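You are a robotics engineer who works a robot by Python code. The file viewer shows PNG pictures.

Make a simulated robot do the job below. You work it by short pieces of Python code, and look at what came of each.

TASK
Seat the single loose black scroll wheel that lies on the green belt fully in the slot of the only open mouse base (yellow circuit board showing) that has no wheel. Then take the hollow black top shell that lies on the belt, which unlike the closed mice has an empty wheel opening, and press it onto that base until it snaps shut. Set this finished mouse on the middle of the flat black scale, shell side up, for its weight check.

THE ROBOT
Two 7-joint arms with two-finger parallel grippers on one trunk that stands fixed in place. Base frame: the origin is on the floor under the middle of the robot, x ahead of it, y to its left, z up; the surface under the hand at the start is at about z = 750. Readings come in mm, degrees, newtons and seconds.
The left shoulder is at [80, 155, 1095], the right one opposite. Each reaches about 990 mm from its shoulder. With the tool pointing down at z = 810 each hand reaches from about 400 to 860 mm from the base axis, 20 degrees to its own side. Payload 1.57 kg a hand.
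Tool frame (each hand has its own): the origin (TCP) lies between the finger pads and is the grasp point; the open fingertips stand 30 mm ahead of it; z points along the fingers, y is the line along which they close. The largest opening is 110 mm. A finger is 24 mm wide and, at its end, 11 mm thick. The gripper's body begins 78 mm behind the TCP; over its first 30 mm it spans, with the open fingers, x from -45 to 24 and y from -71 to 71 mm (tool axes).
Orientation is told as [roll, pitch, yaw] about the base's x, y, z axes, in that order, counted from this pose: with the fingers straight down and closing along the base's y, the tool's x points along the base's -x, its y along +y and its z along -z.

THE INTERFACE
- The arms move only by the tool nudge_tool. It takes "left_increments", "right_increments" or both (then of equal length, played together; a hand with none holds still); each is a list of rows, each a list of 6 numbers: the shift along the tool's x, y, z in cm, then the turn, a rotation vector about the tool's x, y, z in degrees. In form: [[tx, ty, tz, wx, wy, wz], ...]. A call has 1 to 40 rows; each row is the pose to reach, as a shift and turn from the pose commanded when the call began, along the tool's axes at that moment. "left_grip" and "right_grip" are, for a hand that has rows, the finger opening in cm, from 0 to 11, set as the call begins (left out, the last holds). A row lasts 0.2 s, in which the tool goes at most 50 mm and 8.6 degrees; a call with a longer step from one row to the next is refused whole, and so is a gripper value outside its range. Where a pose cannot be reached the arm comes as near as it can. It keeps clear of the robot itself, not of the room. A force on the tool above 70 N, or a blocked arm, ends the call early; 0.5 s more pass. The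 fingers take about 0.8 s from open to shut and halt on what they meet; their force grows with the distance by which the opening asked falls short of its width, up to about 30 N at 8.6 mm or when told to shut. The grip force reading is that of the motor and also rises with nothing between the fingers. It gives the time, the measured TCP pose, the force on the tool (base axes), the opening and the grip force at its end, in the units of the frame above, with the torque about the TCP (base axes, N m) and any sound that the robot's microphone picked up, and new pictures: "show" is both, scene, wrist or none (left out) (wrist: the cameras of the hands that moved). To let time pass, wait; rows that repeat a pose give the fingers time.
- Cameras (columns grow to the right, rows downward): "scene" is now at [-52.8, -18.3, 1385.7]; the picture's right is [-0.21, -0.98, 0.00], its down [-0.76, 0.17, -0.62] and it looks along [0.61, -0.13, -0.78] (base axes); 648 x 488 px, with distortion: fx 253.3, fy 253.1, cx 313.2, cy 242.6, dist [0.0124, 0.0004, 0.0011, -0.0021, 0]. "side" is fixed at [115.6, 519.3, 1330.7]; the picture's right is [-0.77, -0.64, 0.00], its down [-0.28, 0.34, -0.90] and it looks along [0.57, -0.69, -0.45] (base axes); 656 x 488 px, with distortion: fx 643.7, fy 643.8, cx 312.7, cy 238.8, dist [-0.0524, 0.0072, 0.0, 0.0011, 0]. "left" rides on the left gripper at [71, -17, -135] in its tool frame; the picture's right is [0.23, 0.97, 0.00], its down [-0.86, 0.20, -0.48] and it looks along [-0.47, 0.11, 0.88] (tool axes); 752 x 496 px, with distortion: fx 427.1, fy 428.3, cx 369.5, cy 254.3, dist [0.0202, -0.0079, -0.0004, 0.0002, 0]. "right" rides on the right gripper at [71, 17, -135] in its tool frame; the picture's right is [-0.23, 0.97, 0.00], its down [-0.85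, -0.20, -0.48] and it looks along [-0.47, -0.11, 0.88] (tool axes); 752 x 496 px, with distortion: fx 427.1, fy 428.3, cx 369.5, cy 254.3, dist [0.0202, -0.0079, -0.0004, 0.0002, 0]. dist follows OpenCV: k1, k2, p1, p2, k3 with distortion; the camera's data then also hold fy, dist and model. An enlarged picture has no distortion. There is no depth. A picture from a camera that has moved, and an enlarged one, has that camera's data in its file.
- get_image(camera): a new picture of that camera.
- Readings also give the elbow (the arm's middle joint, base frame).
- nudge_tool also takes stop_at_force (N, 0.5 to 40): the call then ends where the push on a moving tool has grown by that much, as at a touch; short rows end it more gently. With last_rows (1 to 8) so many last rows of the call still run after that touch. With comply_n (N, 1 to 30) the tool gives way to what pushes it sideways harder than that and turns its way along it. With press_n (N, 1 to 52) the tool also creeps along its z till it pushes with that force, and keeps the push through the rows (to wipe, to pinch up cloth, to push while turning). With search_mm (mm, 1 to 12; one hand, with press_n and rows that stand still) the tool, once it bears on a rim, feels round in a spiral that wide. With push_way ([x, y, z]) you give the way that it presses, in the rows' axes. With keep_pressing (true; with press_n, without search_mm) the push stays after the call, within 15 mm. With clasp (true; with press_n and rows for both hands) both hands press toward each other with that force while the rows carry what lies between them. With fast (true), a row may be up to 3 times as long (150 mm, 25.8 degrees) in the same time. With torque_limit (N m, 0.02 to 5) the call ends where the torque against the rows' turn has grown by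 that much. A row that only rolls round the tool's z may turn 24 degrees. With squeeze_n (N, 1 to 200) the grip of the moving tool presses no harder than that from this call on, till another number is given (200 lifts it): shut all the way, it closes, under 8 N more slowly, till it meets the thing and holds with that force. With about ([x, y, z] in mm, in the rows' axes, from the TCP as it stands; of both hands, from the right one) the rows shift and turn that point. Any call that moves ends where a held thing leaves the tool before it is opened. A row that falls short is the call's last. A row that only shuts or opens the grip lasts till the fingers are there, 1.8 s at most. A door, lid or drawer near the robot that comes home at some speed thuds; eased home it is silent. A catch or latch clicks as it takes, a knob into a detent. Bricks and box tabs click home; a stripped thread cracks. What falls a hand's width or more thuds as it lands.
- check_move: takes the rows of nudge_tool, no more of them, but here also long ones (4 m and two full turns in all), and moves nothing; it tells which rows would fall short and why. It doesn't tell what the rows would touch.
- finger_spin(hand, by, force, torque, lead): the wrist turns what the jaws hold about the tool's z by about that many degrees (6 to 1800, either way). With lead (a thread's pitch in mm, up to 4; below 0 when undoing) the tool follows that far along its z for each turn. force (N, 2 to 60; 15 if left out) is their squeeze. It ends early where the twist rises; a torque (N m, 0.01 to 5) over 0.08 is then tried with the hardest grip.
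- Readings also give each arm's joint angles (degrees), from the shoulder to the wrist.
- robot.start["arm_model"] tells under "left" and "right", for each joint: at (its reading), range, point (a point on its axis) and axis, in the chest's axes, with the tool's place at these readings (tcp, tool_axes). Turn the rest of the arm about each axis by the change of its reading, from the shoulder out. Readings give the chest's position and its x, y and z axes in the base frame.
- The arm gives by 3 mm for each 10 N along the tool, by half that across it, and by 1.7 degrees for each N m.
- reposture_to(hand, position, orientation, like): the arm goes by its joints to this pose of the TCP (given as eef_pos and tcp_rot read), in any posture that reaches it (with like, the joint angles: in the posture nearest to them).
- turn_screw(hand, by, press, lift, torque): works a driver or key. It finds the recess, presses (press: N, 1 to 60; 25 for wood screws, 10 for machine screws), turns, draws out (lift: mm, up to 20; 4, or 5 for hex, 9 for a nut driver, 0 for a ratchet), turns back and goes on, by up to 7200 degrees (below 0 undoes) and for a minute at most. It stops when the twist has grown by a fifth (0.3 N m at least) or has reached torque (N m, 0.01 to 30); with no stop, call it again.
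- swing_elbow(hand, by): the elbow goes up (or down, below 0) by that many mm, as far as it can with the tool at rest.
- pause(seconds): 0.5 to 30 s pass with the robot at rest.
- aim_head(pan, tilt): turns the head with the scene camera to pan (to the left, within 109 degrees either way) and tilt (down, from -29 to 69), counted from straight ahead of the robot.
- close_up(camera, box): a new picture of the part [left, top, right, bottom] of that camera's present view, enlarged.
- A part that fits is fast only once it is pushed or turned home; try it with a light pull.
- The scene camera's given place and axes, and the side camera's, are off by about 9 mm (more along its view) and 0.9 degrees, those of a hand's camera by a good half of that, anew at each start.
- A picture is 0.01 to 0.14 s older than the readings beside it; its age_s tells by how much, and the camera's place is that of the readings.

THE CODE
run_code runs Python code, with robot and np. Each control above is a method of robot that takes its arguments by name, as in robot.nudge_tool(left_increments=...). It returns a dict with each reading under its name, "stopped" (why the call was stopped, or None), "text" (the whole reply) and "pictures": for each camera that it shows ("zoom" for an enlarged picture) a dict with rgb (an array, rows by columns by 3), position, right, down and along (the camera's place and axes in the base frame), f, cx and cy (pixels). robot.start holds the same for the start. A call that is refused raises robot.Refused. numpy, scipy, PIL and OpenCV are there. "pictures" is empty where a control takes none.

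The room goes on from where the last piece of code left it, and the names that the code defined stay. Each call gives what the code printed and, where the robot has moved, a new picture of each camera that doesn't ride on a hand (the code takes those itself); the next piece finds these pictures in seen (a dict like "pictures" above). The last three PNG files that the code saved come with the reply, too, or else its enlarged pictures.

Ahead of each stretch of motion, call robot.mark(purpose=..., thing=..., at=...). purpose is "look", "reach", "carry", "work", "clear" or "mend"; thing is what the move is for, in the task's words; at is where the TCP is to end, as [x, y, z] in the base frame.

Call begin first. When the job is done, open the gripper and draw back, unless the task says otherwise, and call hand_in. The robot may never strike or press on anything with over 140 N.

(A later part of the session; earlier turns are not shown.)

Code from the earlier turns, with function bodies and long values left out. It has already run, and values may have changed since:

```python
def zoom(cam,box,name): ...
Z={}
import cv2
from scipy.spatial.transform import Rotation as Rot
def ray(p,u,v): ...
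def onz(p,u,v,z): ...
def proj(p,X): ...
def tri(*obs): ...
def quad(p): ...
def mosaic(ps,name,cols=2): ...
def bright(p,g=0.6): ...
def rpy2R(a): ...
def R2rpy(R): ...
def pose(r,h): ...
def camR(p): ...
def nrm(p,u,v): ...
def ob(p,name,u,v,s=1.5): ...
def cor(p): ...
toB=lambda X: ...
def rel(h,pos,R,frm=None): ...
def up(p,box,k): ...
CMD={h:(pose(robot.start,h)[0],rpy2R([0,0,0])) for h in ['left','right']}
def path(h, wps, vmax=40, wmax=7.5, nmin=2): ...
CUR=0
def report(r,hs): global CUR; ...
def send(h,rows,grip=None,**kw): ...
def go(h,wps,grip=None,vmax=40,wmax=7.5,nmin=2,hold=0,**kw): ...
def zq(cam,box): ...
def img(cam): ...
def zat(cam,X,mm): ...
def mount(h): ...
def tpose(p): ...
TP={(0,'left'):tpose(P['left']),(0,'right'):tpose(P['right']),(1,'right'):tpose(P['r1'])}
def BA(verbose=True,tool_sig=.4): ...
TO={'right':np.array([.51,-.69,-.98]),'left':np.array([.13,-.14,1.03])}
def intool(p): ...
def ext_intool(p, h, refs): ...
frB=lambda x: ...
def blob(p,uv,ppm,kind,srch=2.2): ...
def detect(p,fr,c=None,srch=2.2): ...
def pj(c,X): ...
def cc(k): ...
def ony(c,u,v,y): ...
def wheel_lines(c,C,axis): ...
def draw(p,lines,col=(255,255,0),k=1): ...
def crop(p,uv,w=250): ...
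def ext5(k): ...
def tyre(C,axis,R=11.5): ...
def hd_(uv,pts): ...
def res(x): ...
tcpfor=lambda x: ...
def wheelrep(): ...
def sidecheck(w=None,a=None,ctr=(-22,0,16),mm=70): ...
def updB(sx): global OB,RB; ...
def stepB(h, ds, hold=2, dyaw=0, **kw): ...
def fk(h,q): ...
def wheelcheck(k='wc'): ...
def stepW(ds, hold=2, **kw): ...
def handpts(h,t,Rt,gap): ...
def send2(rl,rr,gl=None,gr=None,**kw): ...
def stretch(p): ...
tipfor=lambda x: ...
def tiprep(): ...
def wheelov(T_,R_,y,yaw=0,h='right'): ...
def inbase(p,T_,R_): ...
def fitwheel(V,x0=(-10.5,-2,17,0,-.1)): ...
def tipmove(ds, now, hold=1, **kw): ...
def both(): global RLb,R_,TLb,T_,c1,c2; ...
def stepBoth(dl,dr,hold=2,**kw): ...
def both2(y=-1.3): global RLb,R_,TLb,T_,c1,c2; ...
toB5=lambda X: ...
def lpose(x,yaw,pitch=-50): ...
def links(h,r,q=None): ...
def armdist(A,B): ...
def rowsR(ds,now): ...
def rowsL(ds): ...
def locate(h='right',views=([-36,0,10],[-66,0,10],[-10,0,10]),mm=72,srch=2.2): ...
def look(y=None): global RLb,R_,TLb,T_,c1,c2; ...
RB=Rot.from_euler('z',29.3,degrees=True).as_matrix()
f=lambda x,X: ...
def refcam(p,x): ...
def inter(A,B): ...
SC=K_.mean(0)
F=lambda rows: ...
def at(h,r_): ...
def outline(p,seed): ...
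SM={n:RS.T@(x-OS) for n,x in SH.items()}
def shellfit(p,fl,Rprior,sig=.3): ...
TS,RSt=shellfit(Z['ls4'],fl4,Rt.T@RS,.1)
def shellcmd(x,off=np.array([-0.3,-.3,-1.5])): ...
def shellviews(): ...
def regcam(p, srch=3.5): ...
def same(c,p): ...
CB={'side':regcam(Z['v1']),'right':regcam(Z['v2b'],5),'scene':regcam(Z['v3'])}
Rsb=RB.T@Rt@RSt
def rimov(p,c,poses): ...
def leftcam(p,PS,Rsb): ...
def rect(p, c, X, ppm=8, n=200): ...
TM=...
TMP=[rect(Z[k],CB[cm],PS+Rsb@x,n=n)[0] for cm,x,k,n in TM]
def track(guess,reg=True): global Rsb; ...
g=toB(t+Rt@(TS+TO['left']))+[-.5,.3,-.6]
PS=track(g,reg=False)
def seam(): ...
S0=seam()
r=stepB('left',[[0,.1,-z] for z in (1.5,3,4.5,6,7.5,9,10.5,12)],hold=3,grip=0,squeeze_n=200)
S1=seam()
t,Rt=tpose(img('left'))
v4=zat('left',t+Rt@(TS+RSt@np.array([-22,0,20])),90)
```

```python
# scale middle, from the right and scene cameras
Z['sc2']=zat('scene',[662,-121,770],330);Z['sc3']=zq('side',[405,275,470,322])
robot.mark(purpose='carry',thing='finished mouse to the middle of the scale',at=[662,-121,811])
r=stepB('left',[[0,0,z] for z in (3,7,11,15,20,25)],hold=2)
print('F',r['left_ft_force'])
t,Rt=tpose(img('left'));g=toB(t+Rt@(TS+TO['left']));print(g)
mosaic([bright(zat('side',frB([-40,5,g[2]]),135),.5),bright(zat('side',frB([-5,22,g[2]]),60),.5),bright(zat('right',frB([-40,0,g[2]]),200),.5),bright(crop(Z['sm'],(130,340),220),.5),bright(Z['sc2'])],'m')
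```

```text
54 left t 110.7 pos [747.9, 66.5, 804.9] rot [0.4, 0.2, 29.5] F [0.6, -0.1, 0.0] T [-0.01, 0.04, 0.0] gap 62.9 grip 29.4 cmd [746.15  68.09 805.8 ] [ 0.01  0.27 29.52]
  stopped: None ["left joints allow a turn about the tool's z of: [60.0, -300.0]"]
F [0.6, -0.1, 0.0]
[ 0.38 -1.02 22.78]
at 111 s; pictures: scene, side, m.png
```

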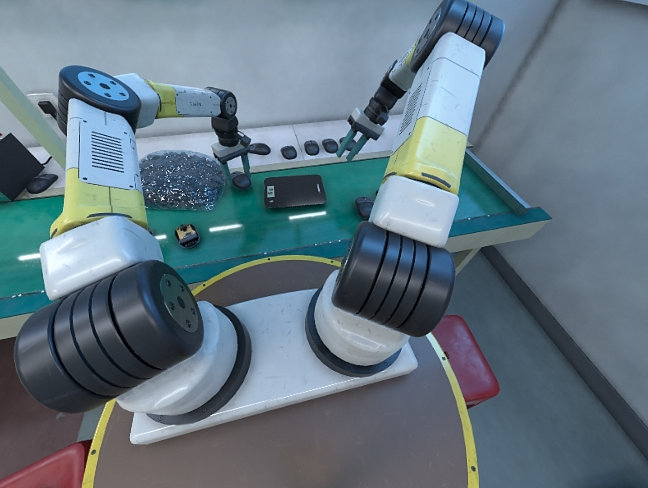

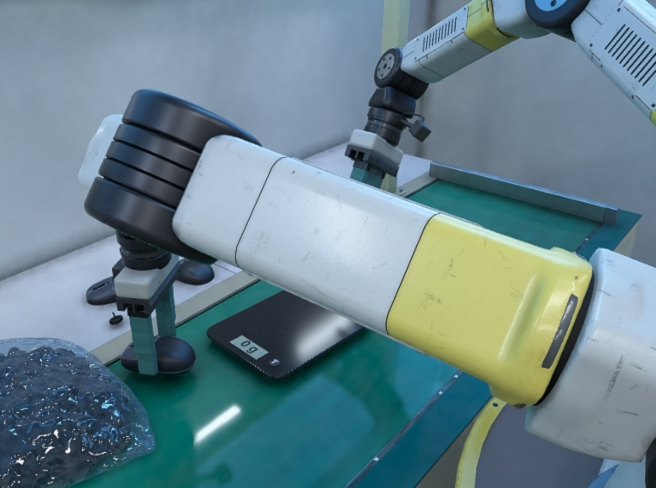

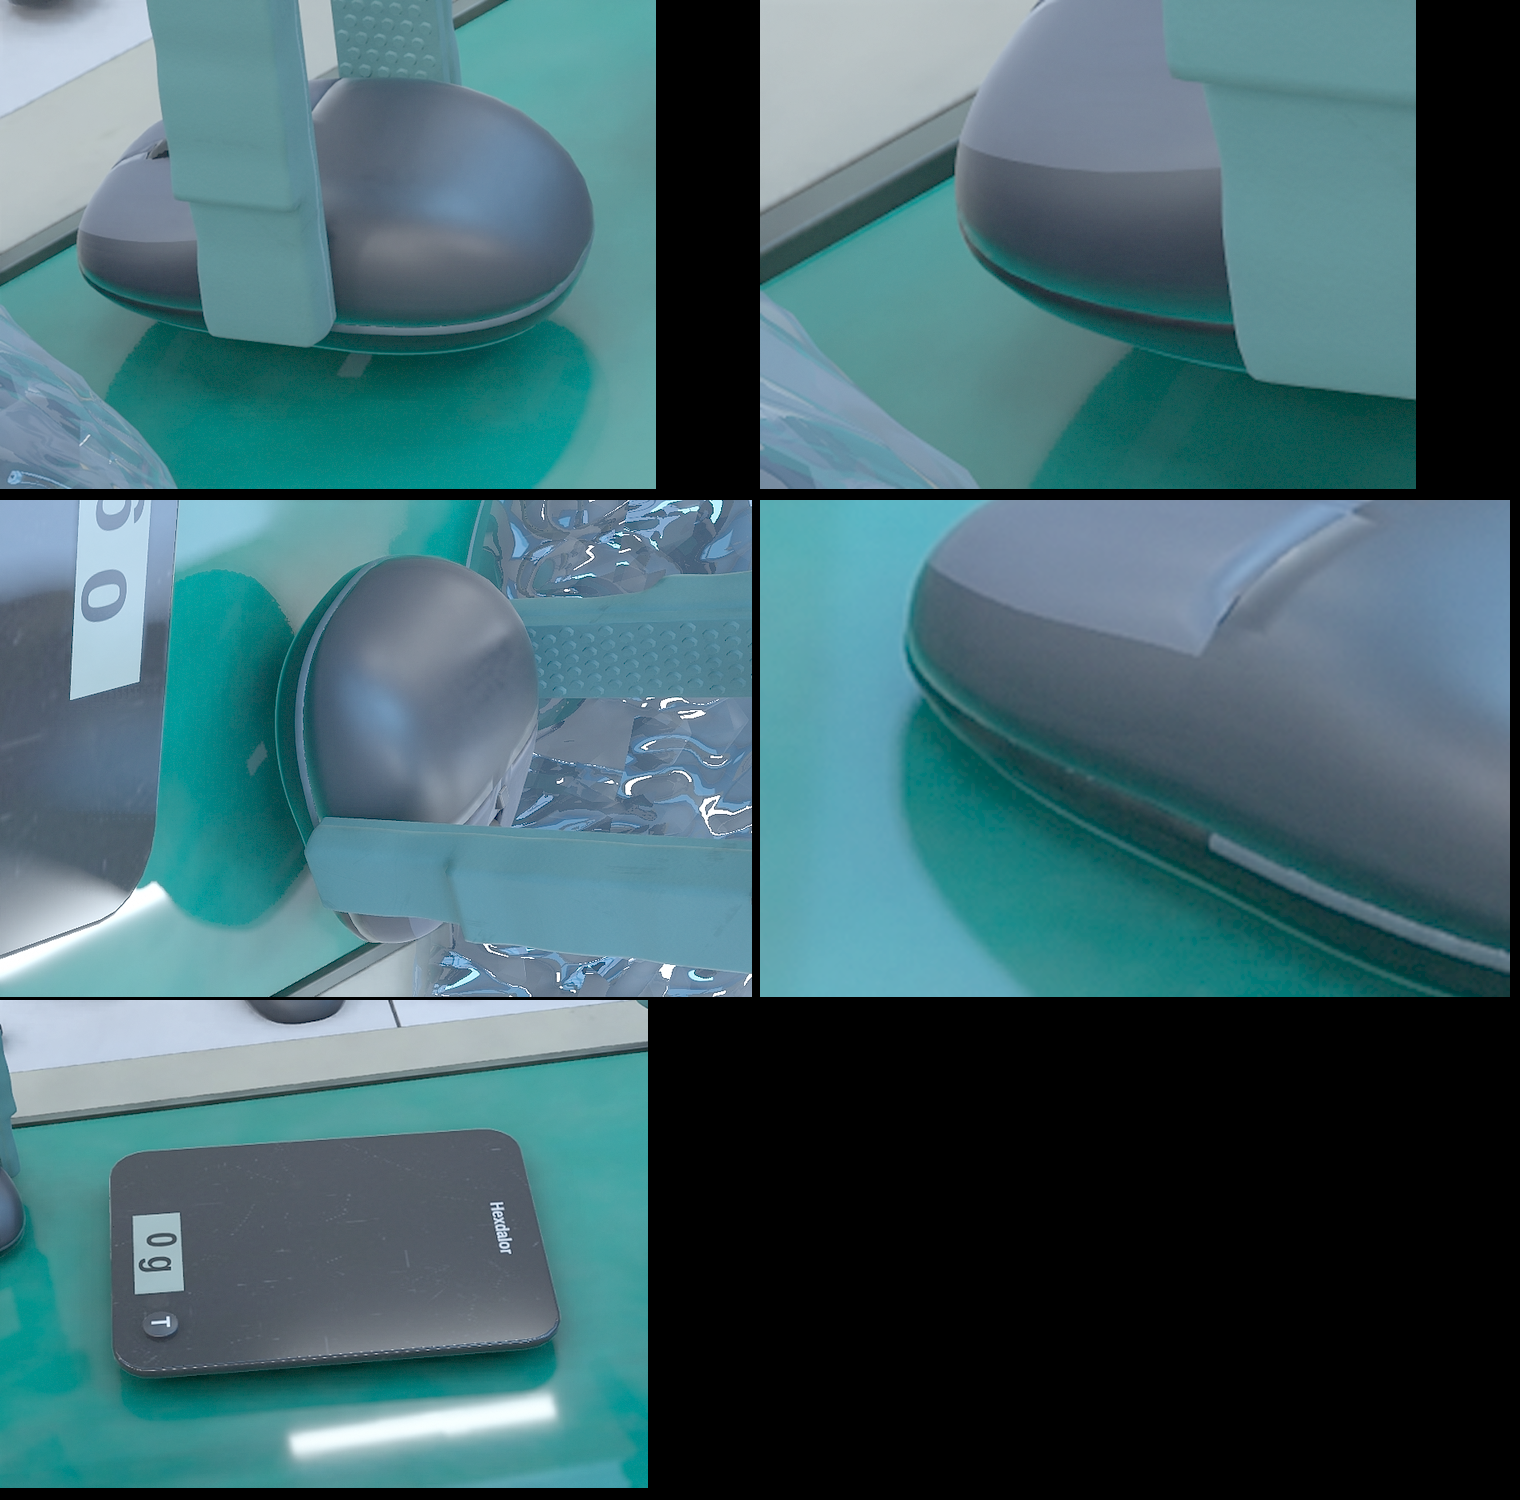

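```python
c=cor(Z['sc2']);E=[[(150,151),(480,129)],[(524,160),(558,305)],[(530,339),(160,370)],[(112,345),(110,180)]]
Ls=[[onz(c,*uv,769.6)[:2] for uv in e] for e in E];K2=np.array([inter(Ls[i],Ls[(i+1)%4]) for i in range(4)]);print(K2,K2.mean(0),SC)
SCm=(K2.mean(0)+SC)/2
zt=791.3+(769.8-751.7)   # TCP height with the mouse standing on the scale
oS=[-.2,0.3,-4]
rows=path('left',[([742,58,832],[0,.3,27]),([700,-35,846],[-.1,.3,11]),([SCm[0]+3,SCm[1]+6,834],oS),([SCm[0]+.5,SCm[1],zt+7],oS)],vmax=26)
ck=robot.check_move(left_increments=F(rows))['text'];print(ck,len(rows),[at('left',r_)[0].round().tolist() for r_ in rows])
if 'every row' in ck:
    robot.mark(purpose='carry',thing='finished mouse to the middle of the scale',at=[float(SCm[0]),float(SCm[1]),zt])
    r=send('left',rows)
    r=stepB('left',[[0,0,-z] for z in (1.6,3.2,4.6,5.8,6.8,7.6,8.4,9.2,10)],hold=0,stop_at_force=2.5)
    t,Rt=tpose(img('left'));print(t)
    X=np.r_[SCm,780]
    mosaic([bright(zat('scene',X,330)),bright(zat('right',X,260)),img('left'),bright(zat('scene',X,130),.5)],'m')
```

```text
[[ 736.7  -240.68]
 [ 571.13 -224.6 ]
 [ 589.89   -6.03]
 [ 757.35  -22.36]] [ 663.77 -123.42] [ 662.66 -120.91]
every row is in reach 13 [[745.0, 66.0, 813.0], [744.0, 62.0, 827.0], [739.0, 52.0, 835.0], [731.0, 34.0, 840.0], [721.0, 12.0, 843.0], [710.0, -12.0, 845.0], [700.0, -35.0, 846.0], [690.0, -57.0, 845.0], [680.0, -82.0, 843.0], [672.0, -103.0, 839.0], [666.0, -116.0, 834.0], [664.0, -121.0, 824.0], [664.0, -122.0, 816.0]]
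55 left t 113.6 pos [663.1, -121.5, 815.2] rot [0.2, 0.2, -4.1] F [-0.2, 0.5, -0.6] T [0.01, 0.03, -0.01] gap 62.9 grip 30.0 cmd [ 663.72 -122.16  816.4 ] [-0.2  0.3 -4. ]
  stopped: None ["left joints allow a turn about the tool's z of: [50.0, -320.0]"]
56 left t 115.2 pos [663.6, -122.3, 810.2] rot [0.1, 0.3, -4.1] F [0.3, -0.3, -0.2] T [-0.02, 0.02, 0.0] gap 62.9 grip 29.8 cmd [ 663.6 -122.3  810.2] [-0.2  0.3 -4. ]
  stopped: stopped in row 5 (left hand): the force on the tool changed by as much as was asked; the commanded pose now lies on the row's line, as far along as the tool got ["left joints allow a turn about the tool's z of: [50.0, -320.0]", "stopped in row 5 (left hand): the force on the tool changed by as much as was asked; the commanded pose now lies on the row's line, as far along as the tool got"]
[ 664.9  -121.09  811.15]
at 115 s; pictures: scene, side, m.png
```

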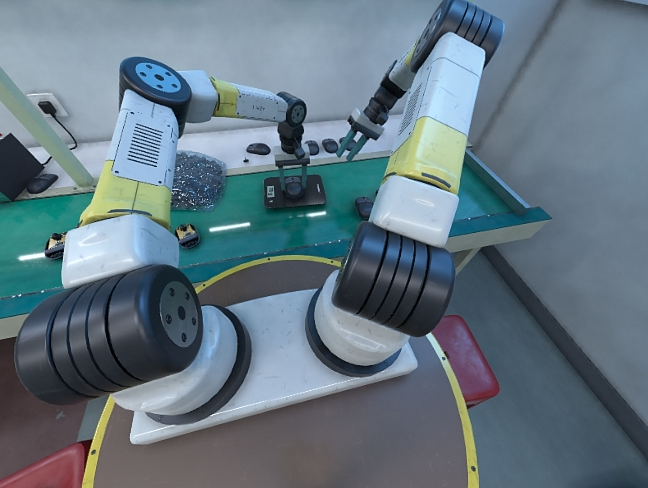

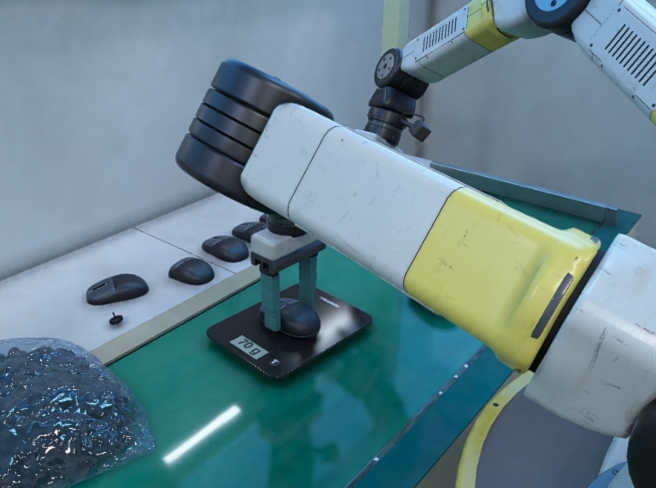

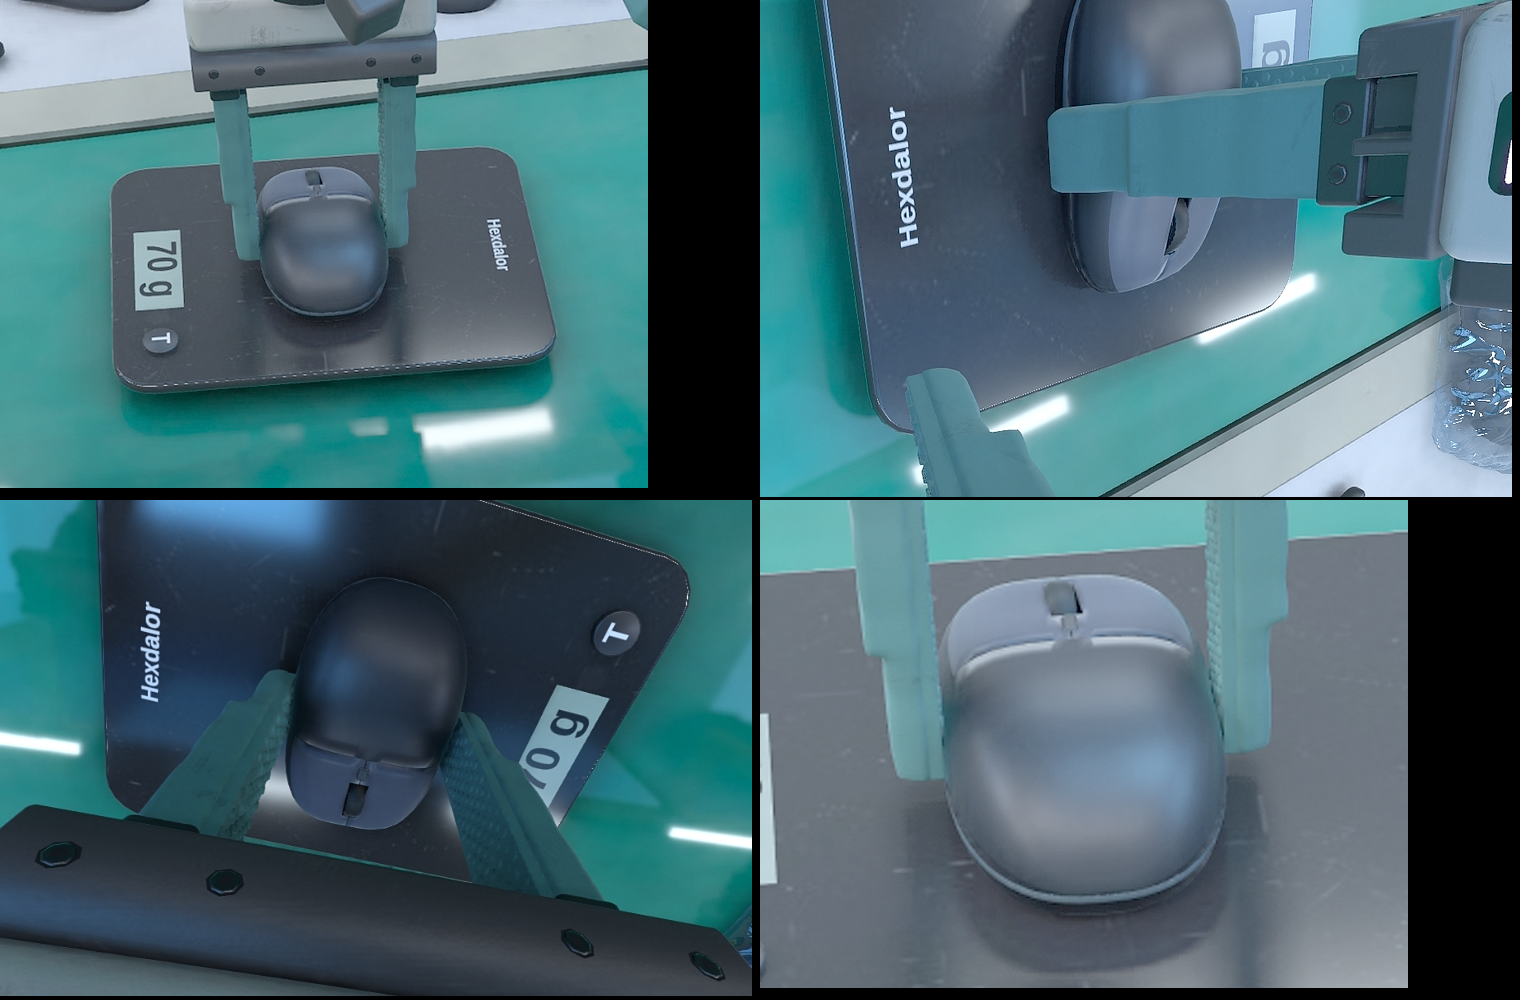

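```python
robot.mark(purpose='clear',thing='finished mouse on the scale',at=[645,-20,960])
p0=CMD['left'][0]
rows=[[0]*6]*4+path('left',[(p0+[0,0,50],oS),(p0+[-4,20,105],[0,0,-3]),([645,-20,960],[0,0,0])],vmax=30)
r=send('left',rows,grip=9.5)
X=np.r_[SCm,780]
Z['f1']=zat('left',X,380);Z['f2']=zat('right',X,230);Z['f3']=zat('scene',X,330);Z['f4']=zat('left',X+[30,0,15],70)
mosaic([bright(Z[k]) for k in ['f1','f2','f3','f4']],'m')
mosaic([img('left'),img('right'),zq('scene',[110,110,400,260]),zat('side',X,260)],'m2')
```

```text
57 left t 118.8 pos [645.0, -21.1, 961.2] rot [0.1, 0.1, -0.1] F [-0.1, 0.2, 0.4] T [0.0, -0.03, -0.01] gap 94.8 grip 0.0 cmd [645. -20. 960.] [0. 0. 0.]
  stopped: None ["left joints allow a turn about the tool's z of: [50.0, -320.0]"]
at 119 s; pictures: scene, side, m.png, m2.png
```

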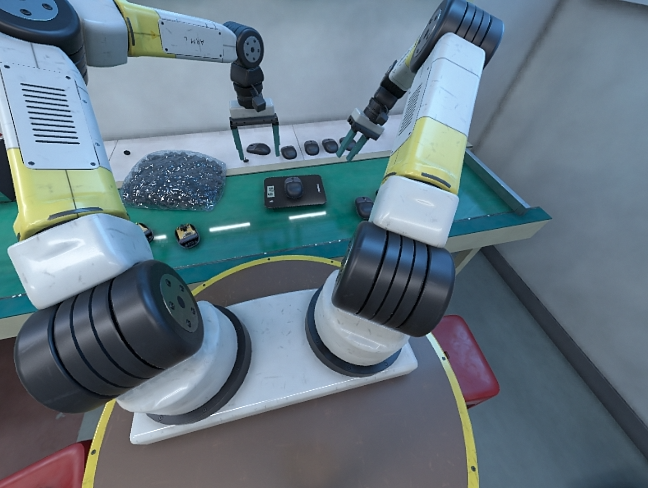

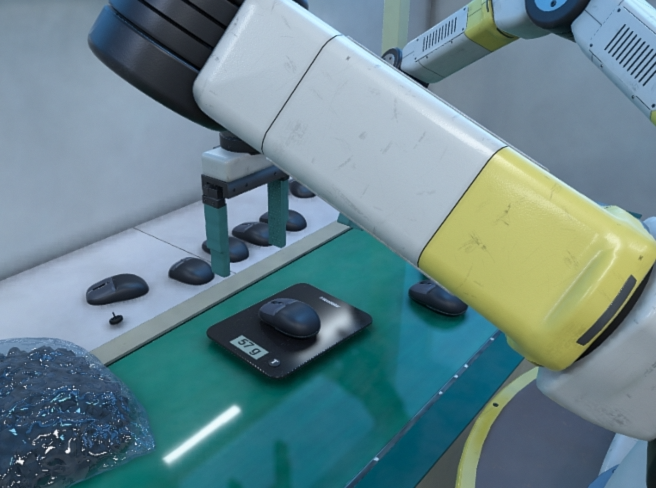

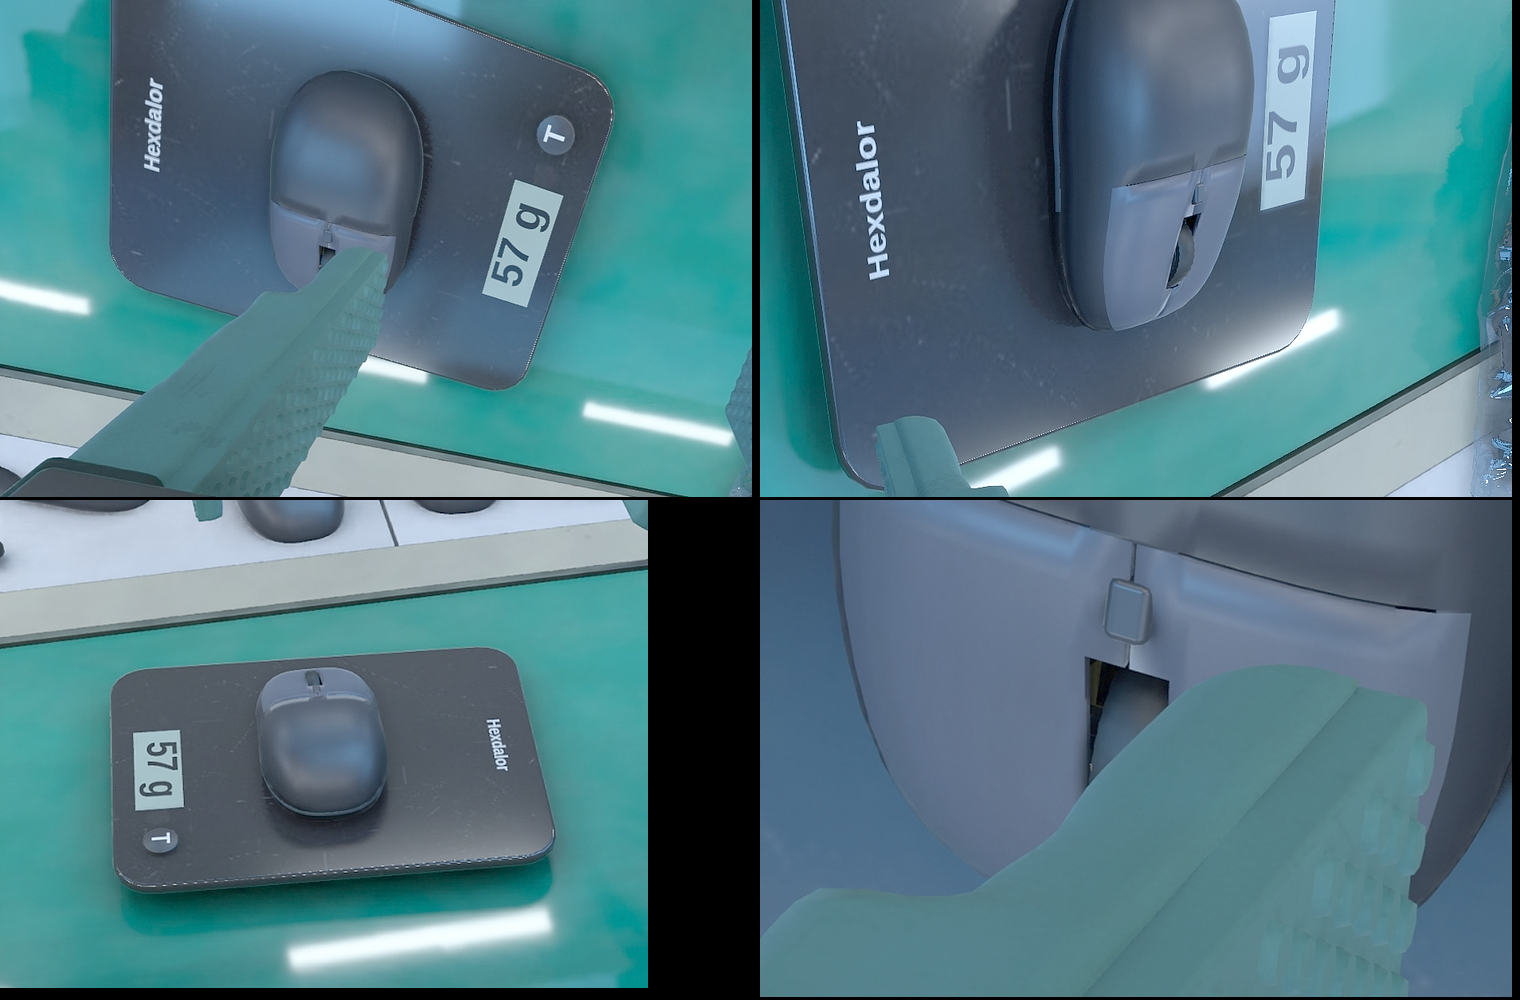

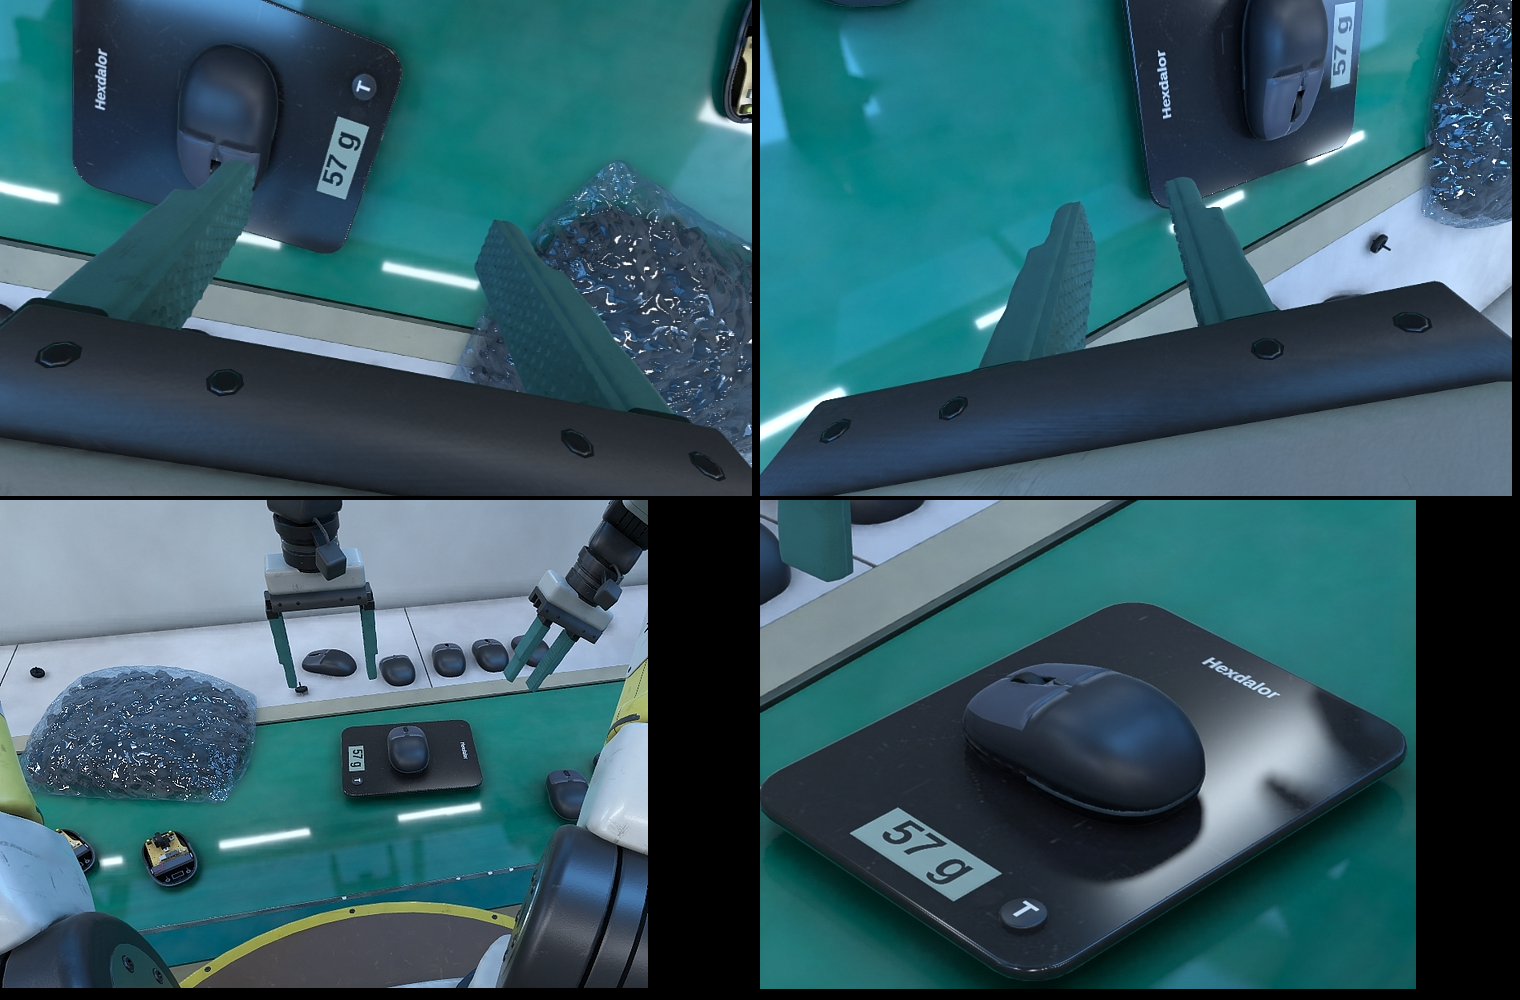

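Request:
hand_in()

```text
Handed in.
```

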